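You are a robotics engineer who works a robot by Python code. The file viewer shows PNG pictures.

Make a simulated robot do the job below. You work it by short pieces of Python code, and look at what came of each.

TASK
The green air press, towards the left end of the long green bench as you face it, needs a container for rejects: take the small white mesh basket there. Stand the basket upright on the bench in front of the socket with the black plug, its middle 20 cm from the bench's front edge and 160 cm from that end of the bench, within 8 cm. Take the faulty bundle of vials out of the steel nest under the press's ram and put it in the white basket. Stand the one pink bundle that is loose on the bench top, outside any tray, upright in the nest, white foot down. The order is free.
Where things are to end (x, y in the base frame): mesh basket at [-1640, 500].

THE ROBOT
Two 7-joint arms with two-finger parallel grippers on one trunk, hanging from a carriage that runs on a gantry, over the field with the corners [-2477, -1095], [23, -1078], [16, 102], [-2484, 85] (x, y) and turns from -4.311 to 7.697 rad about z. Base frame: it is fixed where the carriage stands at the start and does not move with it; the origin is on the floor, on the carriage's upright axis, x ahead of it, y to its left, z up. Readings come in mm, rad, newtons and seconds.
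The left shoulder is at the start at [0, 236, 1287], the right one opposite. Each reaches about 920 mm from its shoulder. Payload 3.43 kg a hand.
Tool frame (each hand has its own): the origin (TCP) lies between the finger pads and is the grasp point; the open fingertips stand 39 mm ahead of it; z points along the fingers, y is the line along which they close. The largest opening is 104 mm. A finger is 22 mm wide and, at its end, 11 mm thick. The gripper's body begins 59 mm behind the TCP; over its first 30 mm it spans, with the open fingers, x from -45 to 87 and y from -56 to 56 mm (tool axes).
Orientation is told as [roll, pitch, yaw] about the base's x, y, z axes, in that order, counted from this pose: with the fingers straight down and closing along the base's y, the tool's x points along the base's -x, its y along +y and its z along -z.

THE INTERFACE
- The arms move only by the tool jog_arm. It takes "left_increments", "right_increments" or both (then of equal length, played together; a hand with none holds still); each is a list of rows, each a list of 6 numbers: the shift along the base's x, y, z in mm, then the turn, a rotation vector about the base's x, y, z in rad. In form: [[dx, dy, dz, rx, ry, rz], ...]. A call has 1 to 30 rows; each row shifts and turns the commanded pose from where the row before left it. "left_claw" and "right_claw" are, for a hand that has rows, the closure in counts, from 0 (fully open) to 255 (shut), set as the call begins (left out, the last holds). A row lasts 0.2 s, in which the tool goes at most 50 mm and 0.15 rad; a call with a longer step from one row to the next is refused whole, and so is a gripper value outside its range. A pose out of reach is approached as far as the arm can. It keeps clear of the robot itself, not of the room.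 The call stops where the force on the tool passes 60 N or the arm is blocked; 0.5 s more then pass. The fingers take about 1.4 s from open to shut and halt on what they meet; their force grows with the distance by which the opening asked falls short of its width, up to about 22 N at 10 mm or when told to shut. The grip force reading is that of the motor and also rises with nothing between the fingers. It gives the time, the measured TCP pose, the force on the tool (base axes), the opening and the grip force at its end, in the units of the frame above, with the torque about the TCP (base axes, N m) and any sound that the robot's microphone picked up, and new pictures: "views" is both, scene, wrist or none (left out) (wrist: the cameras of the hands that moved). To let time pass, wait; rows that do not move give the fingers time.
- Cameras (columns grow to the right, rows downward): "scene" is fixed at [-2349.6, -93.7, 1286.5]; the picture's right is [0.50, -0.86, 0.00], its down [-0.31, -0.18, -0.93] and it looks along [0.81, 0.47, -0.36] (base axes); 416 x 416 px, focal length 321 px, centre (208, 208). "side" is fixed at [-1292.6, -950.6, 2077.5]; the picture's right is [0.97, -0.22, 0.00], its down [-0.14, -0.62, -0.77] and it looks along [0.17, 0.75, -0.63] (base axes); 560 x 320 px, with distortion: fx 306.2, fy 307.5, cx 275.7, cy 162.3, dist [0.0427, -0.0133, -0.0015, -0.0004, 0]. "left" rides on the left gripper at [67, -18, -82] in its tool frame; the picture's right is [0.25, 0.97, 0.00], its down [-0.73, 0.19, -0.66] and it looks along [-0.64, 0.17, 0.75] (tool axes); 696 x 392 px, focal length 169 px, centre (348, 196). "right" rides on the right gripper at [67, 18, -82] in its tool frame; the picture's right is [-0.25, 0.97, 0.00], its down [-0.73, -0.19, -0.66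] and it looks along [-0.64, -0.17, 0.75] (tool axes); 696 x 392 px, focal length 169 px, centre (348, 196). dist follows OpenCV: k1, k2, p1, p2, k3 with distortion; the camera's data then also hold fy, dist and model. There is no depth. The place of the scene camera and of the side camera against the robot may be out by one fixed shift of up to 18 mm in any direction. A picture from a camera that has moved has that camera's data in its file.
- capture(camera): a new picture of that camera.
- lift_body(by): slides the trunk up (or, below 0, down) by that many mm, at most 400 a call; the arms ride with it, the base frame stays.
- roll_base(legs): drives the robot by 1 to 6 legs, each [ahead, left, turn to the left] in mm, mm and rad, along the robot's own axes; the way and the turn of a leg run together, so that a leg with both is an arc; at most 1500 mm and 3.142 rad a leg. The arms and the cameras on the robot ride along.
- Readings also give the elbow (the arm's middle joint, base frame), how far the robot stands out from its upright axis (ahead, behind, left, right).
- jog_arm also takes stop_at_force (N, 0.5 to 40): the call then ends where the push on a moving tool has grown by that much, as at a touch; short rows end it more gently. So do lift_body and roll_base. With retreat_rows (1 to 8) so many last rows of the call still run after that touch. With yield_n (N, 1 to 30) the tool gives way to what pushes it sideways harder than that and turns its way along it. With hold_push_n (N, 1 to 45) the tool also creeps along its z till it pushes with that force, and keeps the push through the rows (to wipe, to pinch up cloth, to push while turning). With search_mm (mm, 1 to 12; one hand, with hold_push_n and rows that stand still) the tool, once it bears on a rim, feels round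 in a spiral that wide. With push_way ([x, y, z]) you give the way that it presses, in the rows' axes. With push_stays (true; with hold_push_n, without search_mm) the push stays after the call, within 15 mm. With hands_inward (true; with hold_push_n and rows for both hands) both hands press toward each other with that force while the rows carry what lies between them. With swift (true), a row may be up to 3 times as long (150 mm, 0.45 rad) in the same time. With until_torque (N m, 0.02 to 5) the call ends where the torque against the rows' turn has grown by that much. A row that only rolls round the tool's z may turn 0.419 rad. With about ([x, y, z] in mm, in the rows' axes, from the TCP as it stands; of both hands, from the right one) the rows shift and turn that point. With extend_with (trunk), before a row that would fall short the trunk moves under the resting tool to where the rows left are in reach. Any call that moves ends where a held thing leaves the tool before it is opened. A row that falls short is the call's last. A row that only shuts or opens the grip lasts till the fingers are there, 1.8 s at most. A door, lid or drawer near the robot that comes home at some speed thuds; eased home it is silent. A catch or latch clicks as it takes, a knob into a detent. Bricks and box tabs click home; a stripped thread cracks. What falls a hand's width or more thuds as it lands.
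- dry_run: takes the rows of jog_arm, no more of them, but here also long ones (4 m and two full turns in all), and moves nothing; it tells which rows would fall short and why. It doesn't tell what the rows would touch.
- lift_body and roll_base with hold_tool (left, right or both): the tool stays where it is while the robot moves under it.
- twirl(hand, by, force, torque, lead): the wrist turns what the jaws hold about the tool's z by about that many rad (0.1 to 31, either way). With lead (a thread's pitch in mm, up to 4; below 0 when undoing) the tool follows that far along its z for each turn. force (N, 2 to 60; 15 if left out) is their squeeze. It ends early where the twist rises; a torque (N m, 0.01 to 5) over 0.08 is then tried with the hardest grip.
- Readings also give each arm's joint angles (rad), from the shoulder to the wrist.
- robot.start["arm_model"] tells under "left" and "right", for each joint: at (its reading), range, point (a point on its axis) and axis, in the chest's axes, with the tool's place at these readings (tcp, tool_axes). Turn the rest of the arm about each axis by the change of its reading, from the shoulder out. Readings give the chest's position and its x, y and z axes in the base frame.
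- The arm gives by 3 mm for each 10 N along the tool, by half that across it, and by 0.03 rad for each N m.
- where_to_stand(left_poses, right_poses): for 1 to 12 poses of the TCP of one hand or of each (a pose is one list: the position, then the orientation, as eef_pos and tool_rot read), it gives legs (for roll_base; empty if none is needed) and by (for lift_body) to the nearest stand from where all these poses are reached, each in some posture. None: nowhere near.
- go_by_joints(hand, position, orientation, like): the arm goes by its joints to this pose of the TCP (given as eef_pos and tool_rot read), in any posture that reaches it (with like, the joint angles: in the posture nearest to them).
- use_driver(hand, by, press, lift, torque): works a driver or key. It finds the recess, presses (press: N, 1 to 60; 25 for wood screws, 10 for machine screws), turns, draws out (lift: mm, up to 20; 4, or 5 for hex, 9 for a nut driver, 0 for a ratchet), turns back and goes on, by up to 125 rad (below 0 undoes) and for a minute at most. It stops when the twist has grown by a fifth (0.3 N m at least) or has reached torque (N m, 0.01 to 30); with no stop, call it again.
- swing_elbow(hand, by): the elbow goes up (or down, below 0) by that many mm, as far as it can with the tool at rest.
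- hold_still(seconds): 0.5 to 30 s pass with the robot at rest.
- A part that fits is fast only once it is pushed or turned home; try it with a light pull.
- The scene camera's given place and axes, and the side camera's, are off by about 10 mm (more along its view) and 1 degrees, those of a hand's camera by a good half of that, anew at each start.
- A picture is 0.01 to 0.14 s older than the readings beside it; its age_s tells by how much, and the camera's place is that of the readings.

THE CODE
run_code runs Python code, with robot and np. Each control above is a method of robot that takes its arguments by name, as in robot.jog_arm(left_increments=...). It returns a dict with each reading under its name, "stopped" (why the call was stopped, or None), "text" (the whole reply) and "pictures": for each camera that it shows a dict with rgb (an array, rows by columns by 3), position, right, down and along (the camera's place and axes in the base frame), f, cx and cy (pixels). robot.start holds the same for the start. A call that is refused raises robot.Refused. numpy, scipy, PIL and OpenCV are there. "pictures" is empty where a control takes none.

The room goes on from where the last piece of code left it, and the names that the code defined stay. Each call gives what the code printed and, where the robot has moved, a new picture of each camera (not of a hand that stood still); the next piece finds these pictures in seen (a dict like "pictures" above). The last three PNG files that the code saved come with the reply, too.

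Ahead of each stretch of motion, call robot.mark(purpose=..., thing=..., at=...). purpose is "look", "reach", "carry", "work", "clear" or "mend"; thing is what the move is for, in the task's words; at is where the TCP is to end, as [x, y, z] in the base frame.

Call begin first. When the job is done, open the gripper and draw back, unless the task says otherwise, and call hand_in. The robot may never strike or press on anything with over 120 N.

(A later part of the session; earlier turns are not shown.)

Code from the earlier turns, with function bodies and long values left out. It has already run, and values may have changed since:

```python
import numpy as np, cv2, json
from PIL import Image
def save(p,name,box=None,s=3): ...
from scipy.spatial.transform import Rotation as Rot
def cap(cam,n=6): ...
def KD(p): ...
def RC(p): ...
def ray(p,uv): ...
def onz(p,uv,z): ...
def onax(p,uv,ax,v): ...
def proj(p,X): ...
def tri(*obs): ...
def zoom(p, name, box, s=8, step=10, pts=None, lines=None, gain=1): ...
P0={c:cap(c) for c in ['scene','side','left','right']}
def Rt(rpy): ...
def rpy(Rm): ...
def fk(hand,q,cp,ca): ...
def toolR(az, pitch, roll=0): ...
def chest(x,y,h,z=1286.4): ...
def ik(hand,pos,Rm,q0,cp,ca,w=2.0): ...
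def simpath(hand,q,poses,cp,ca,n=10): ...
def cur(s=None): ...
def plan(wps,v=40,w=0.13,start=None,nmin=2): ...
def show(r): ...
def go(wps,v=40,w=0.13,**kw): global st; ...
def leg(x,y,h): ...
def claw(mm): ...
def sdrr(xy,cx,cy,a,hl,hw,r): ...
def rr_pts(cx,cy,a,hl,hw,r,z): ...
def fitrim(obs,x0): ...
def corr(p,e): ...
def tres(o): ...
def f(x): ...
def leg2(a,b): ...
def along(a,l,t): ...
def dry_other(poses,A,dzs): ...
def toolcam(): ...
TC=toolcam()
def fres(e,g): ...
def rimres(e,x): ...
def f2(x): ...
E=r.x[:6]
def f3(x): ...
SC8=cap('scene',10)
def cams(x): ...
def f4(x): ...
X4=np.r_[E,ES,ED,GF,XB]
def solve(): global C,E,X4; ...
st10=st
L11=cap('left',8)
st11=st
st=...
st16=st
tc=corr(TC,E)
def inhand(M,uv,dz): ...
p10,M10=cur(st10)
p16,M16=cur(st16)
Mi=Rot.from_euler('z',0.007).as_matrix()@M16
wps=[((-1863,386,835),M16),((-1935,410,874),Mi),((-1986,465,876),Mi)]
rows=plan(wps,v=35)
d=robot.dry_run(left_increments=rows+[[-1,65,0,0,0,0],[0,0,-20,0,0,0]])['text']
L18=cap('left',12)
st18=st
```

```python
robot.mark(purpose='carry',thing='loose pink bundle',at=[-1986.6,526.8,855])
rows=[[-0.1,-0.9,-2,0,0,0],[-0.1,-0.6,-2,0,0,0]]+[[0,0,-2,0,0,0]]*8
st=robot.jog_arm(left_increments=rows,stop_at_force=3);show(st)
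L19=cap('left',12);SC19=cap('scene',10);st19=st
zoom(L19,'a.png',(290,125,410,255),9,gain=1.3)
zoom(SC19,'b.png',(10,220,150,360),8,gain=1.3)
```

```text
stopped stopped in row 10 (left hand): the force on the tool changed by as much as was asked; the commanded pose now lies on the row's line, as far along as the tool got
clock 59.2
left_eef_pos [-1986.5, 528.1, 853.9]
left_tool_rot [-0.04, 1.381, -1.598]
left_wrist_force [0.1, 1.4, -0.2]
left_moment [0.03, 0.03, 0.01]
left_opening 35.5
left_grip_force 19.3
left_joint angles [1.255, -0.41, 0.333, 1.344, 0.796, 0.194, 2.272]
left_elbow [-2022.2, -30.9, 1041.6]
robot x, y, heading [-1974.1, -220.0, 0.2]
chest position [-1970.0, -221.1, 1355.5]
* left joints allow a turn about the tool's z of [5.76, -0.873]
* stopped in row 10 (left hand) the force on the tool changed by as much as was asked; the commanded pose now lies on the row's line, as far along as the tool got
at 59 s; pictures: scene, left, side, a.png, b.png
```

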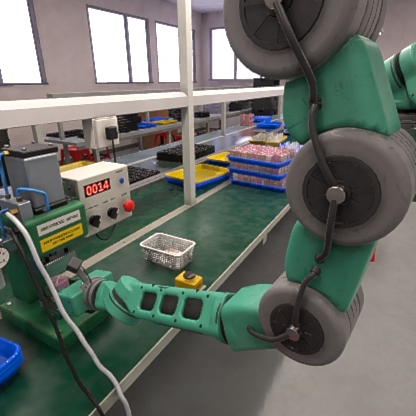

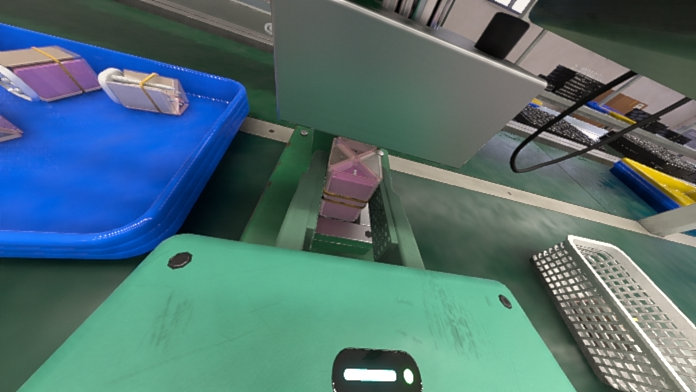

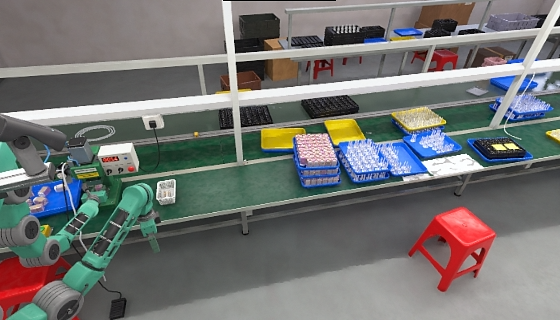

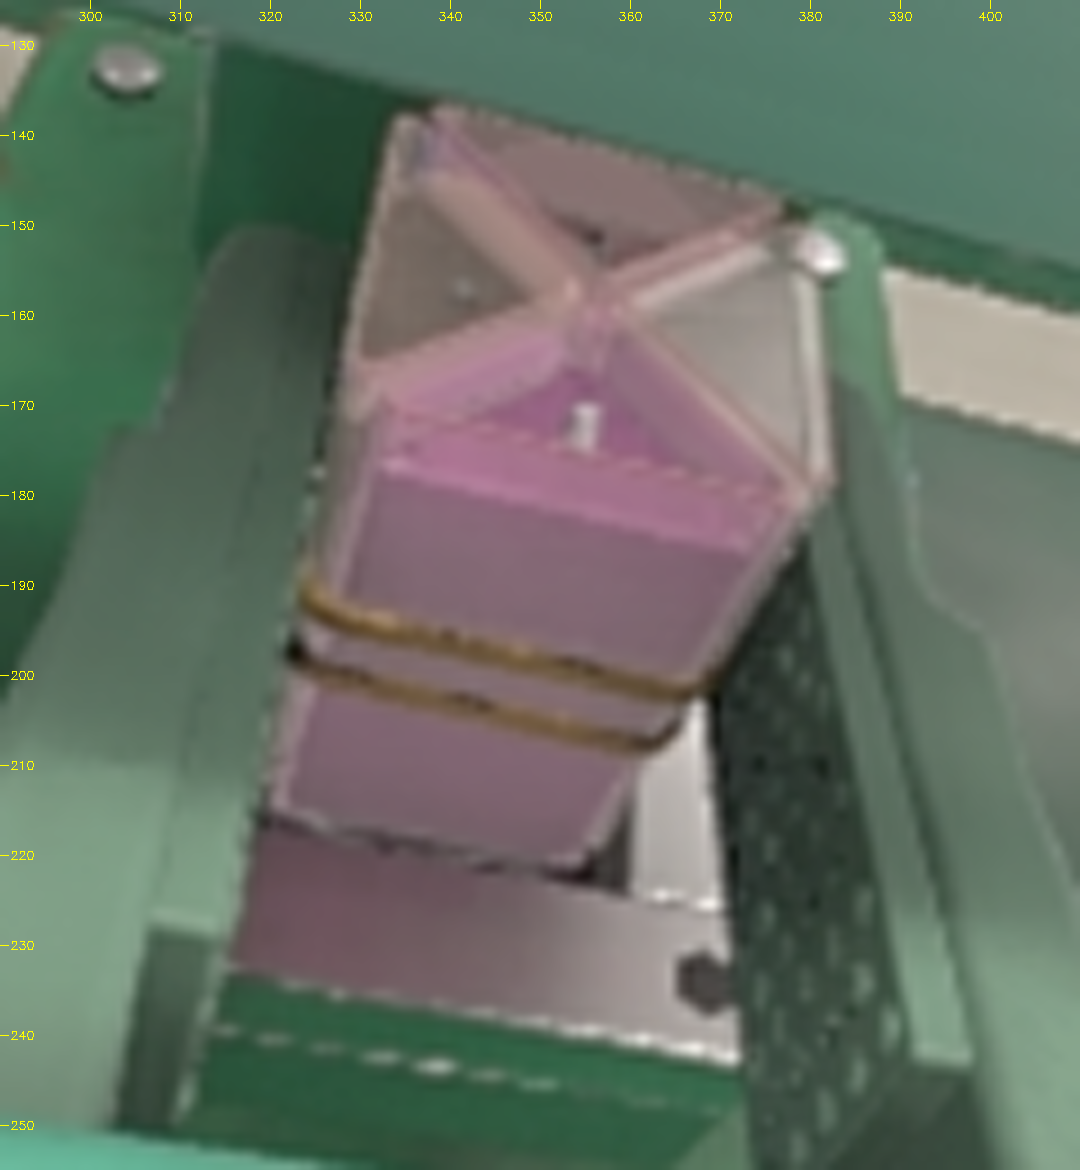

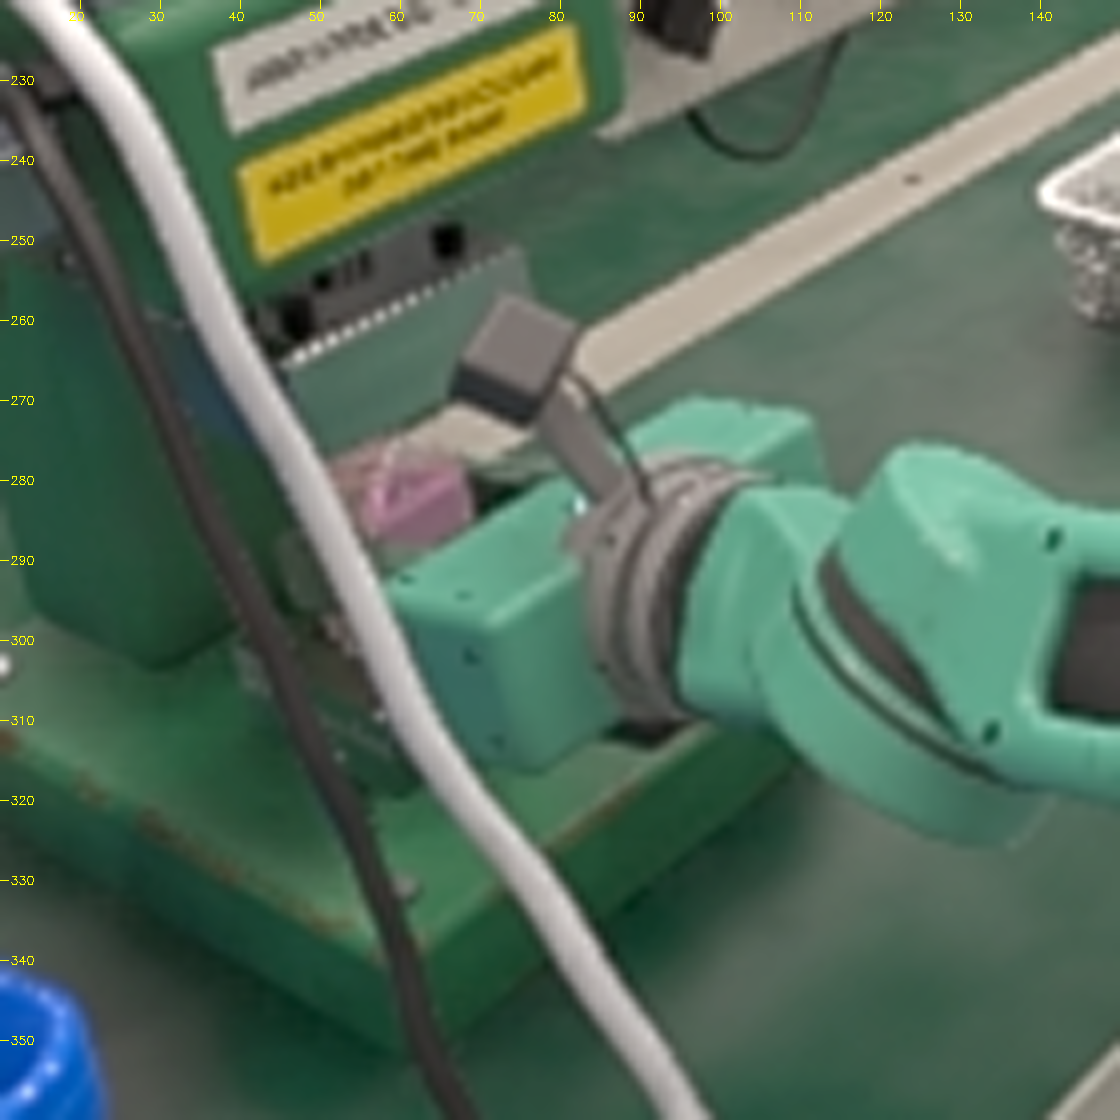

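```python
robot.mark(purpose='clear',thing='loose pink bundle',at=[-1965,385,880])
st=robot.jog_arm(left_increments=[[0]*6],left_claw=claw(64));print(st['left_opening'],st['stopped'])
wps=[((-1985,470,860),None),((-1965,385,880),None)]
d=robot.dry_run(left_increments=plan(wps,v=32))['text'];print(d)
if st['left_opening']>55 and d.startswith('every'): go(wps,v=32)
L20=cap('left',12);SC20=cap('scene',12);SD20=cap('side',12)
zoom(L20,'a.png',(270,50,400,170),9,gain=1.3)
zoom(SC20,'b.png',(0,150,230,360),5,gain=1.2)
Image.fromarray(cv2.resize(np.vstack([P0['side']['rgb'][80:260],SD20['rgb'][80:260]]),None,fx=3,fy=3,interpolation=cv2.INTER_CUBIC)).save('c.png')
a=corr(SC20,X4[6:12]);print('rim change px',np.abs(SC20['rgb'][230:270,135:200].astype(float)-SC8['rgb'][230:270,135:200]).mean())
```

```text
63.9 None
every row is in reach
stopped None
clock 61.9
left_eef_pos [-1966.9, 384.7, 879.3]
left_tool_rot [-0.042, 1.382, -1.598]
left_wrist_force [0.5, 0.7, -1.0]
left_moment [0.05, -0.02, 0.0]
left_opening 63.9
left_grip_force 0.0
left_joint angles [1.04, -0.901, 0.447, 1.651, 1.005, 0.435, 2.004]
left_elbow [-2070.2, -143.1, 1091.2]
robot x, y, heading [-1974.1, -220.0, 0.2]
chest position [-1970.0, -221.0, 1355.5]
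* left joints allow a turn about the tool's z of [5.236, -1.047]
rim change px 6.148461538461539
at 62 s; pictures: scene, left, side, a.png, b.png, c.png
```

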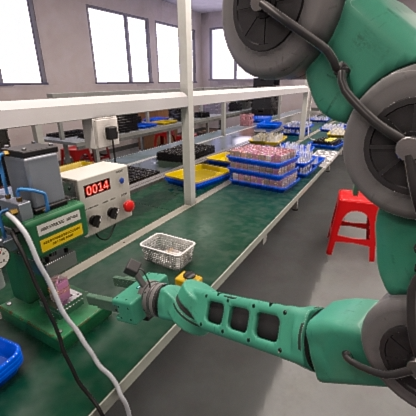

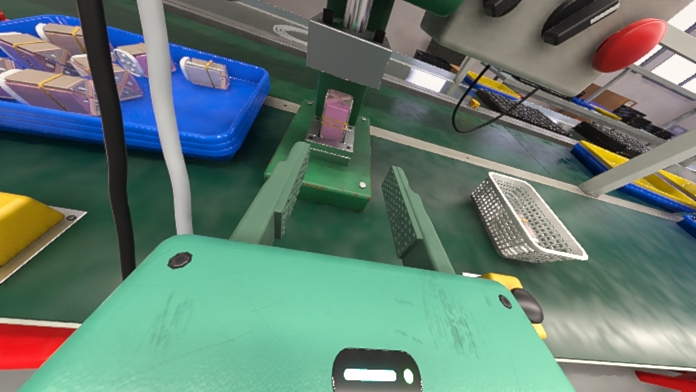

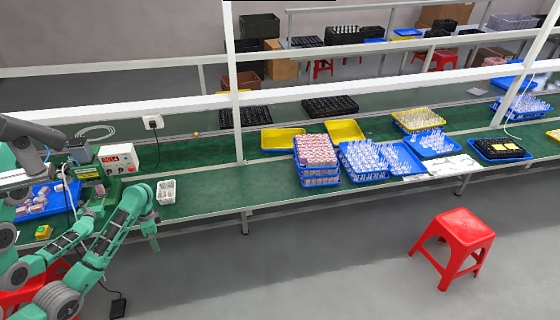

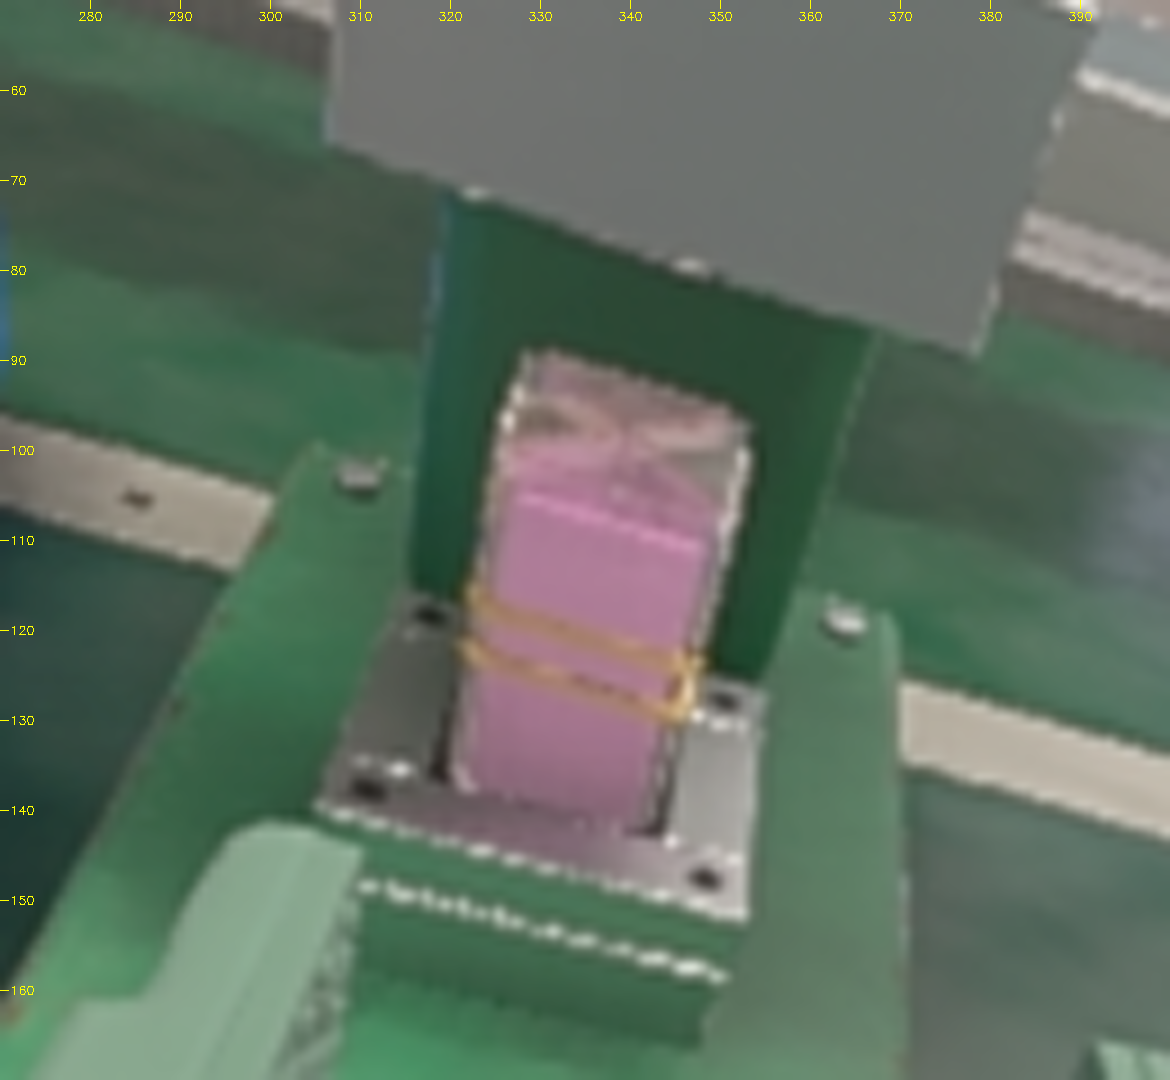

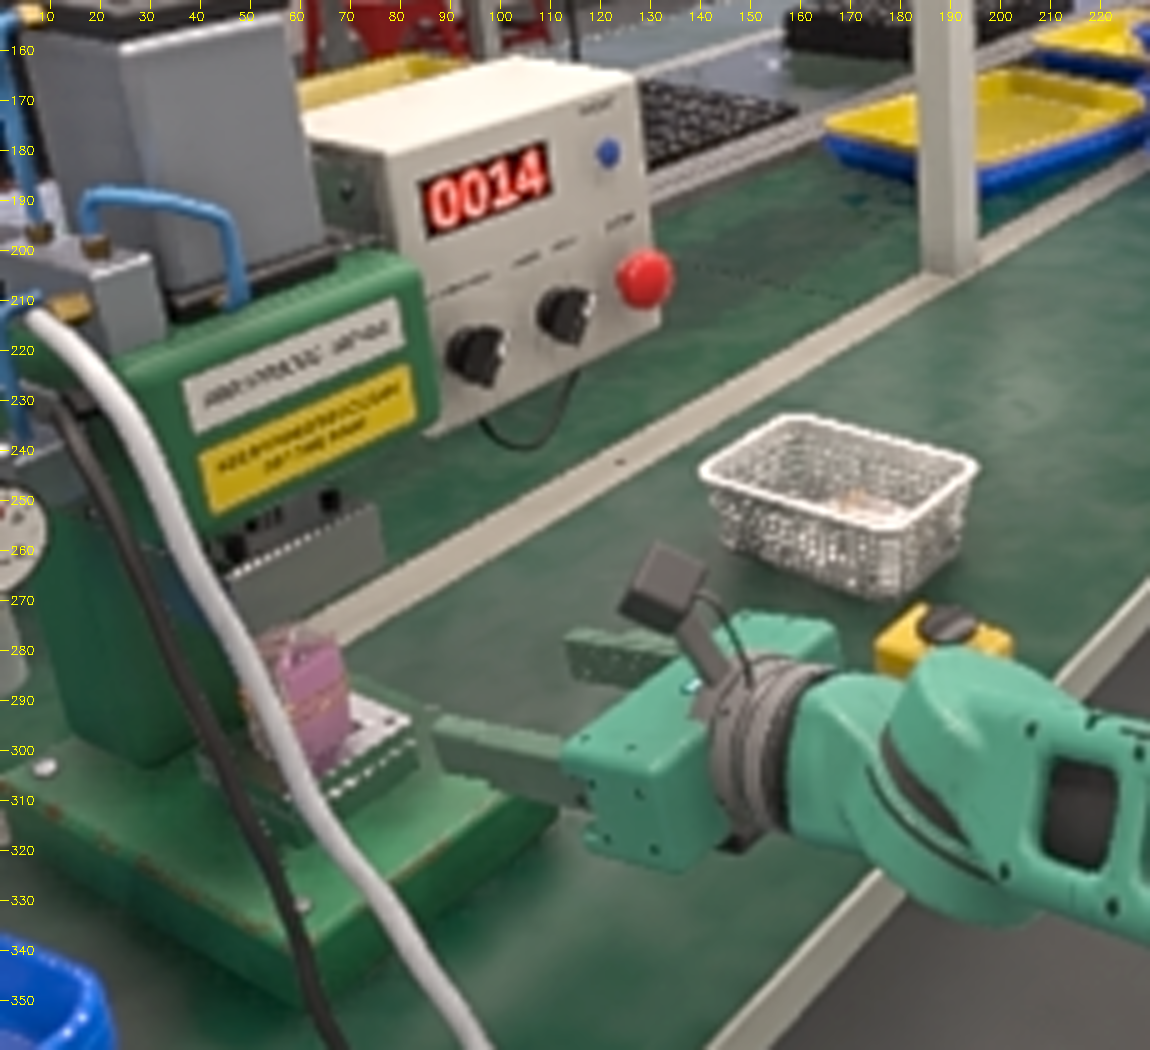

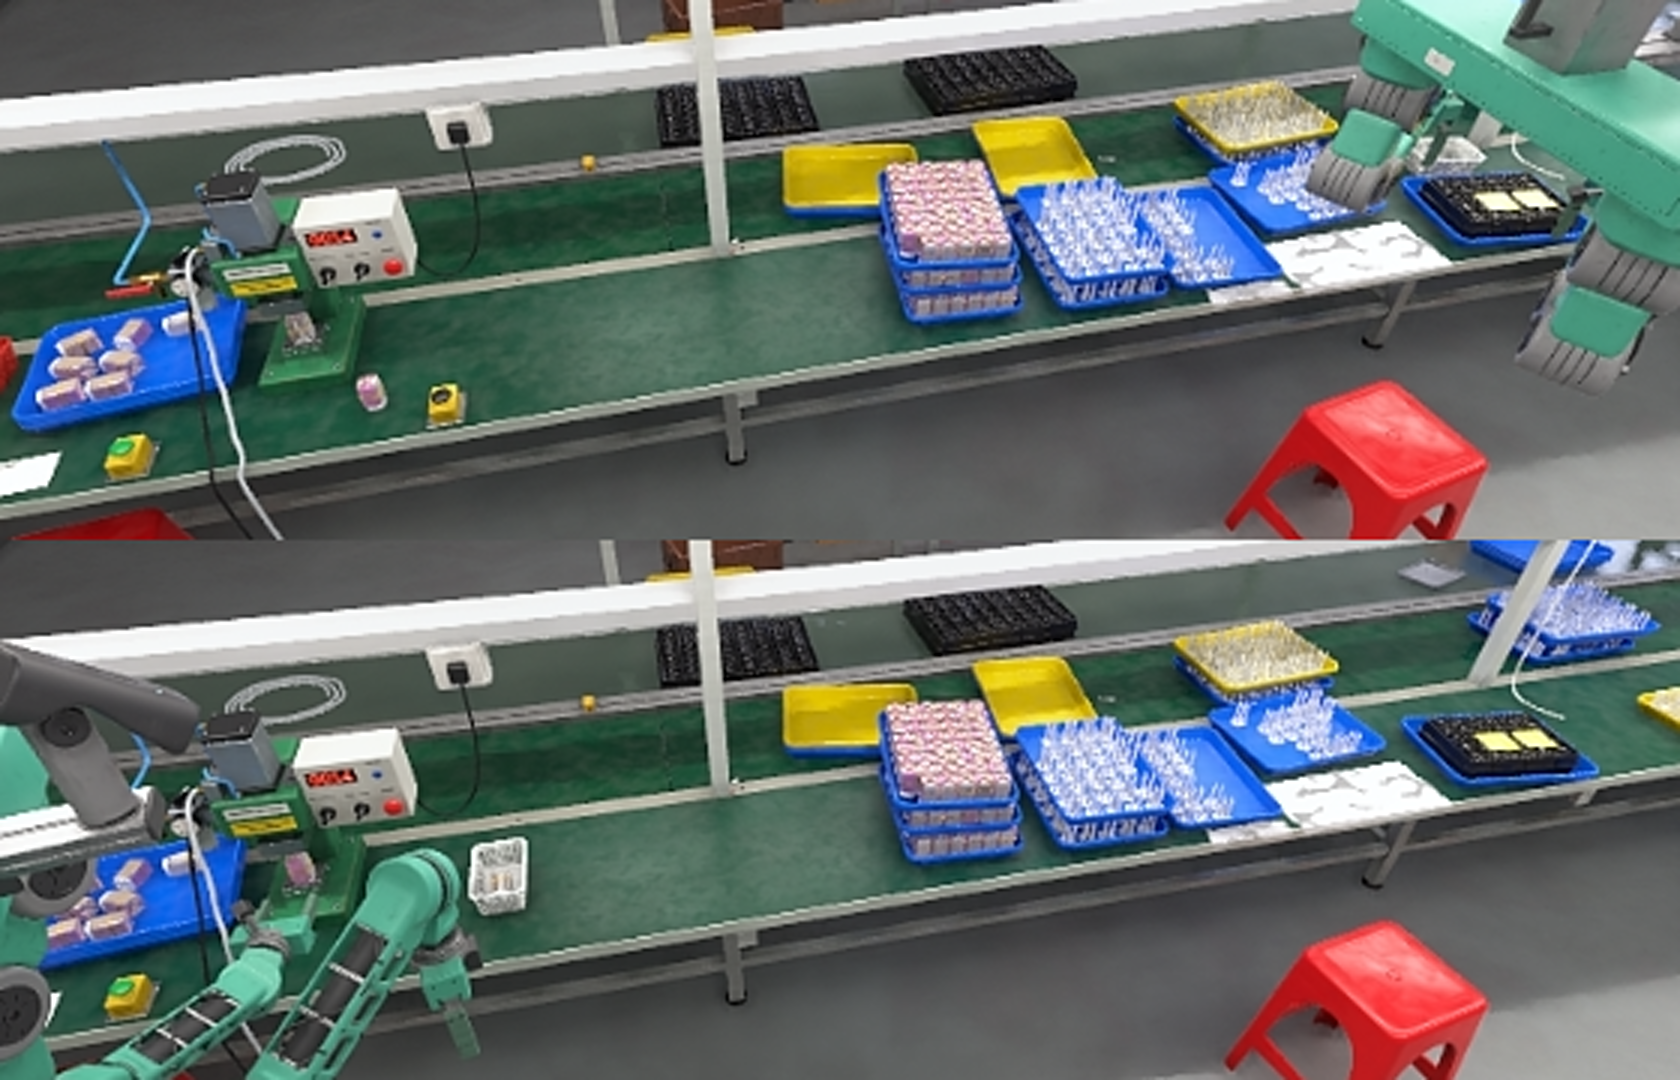

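Request:
hand_in()

```text
Handed in.
```

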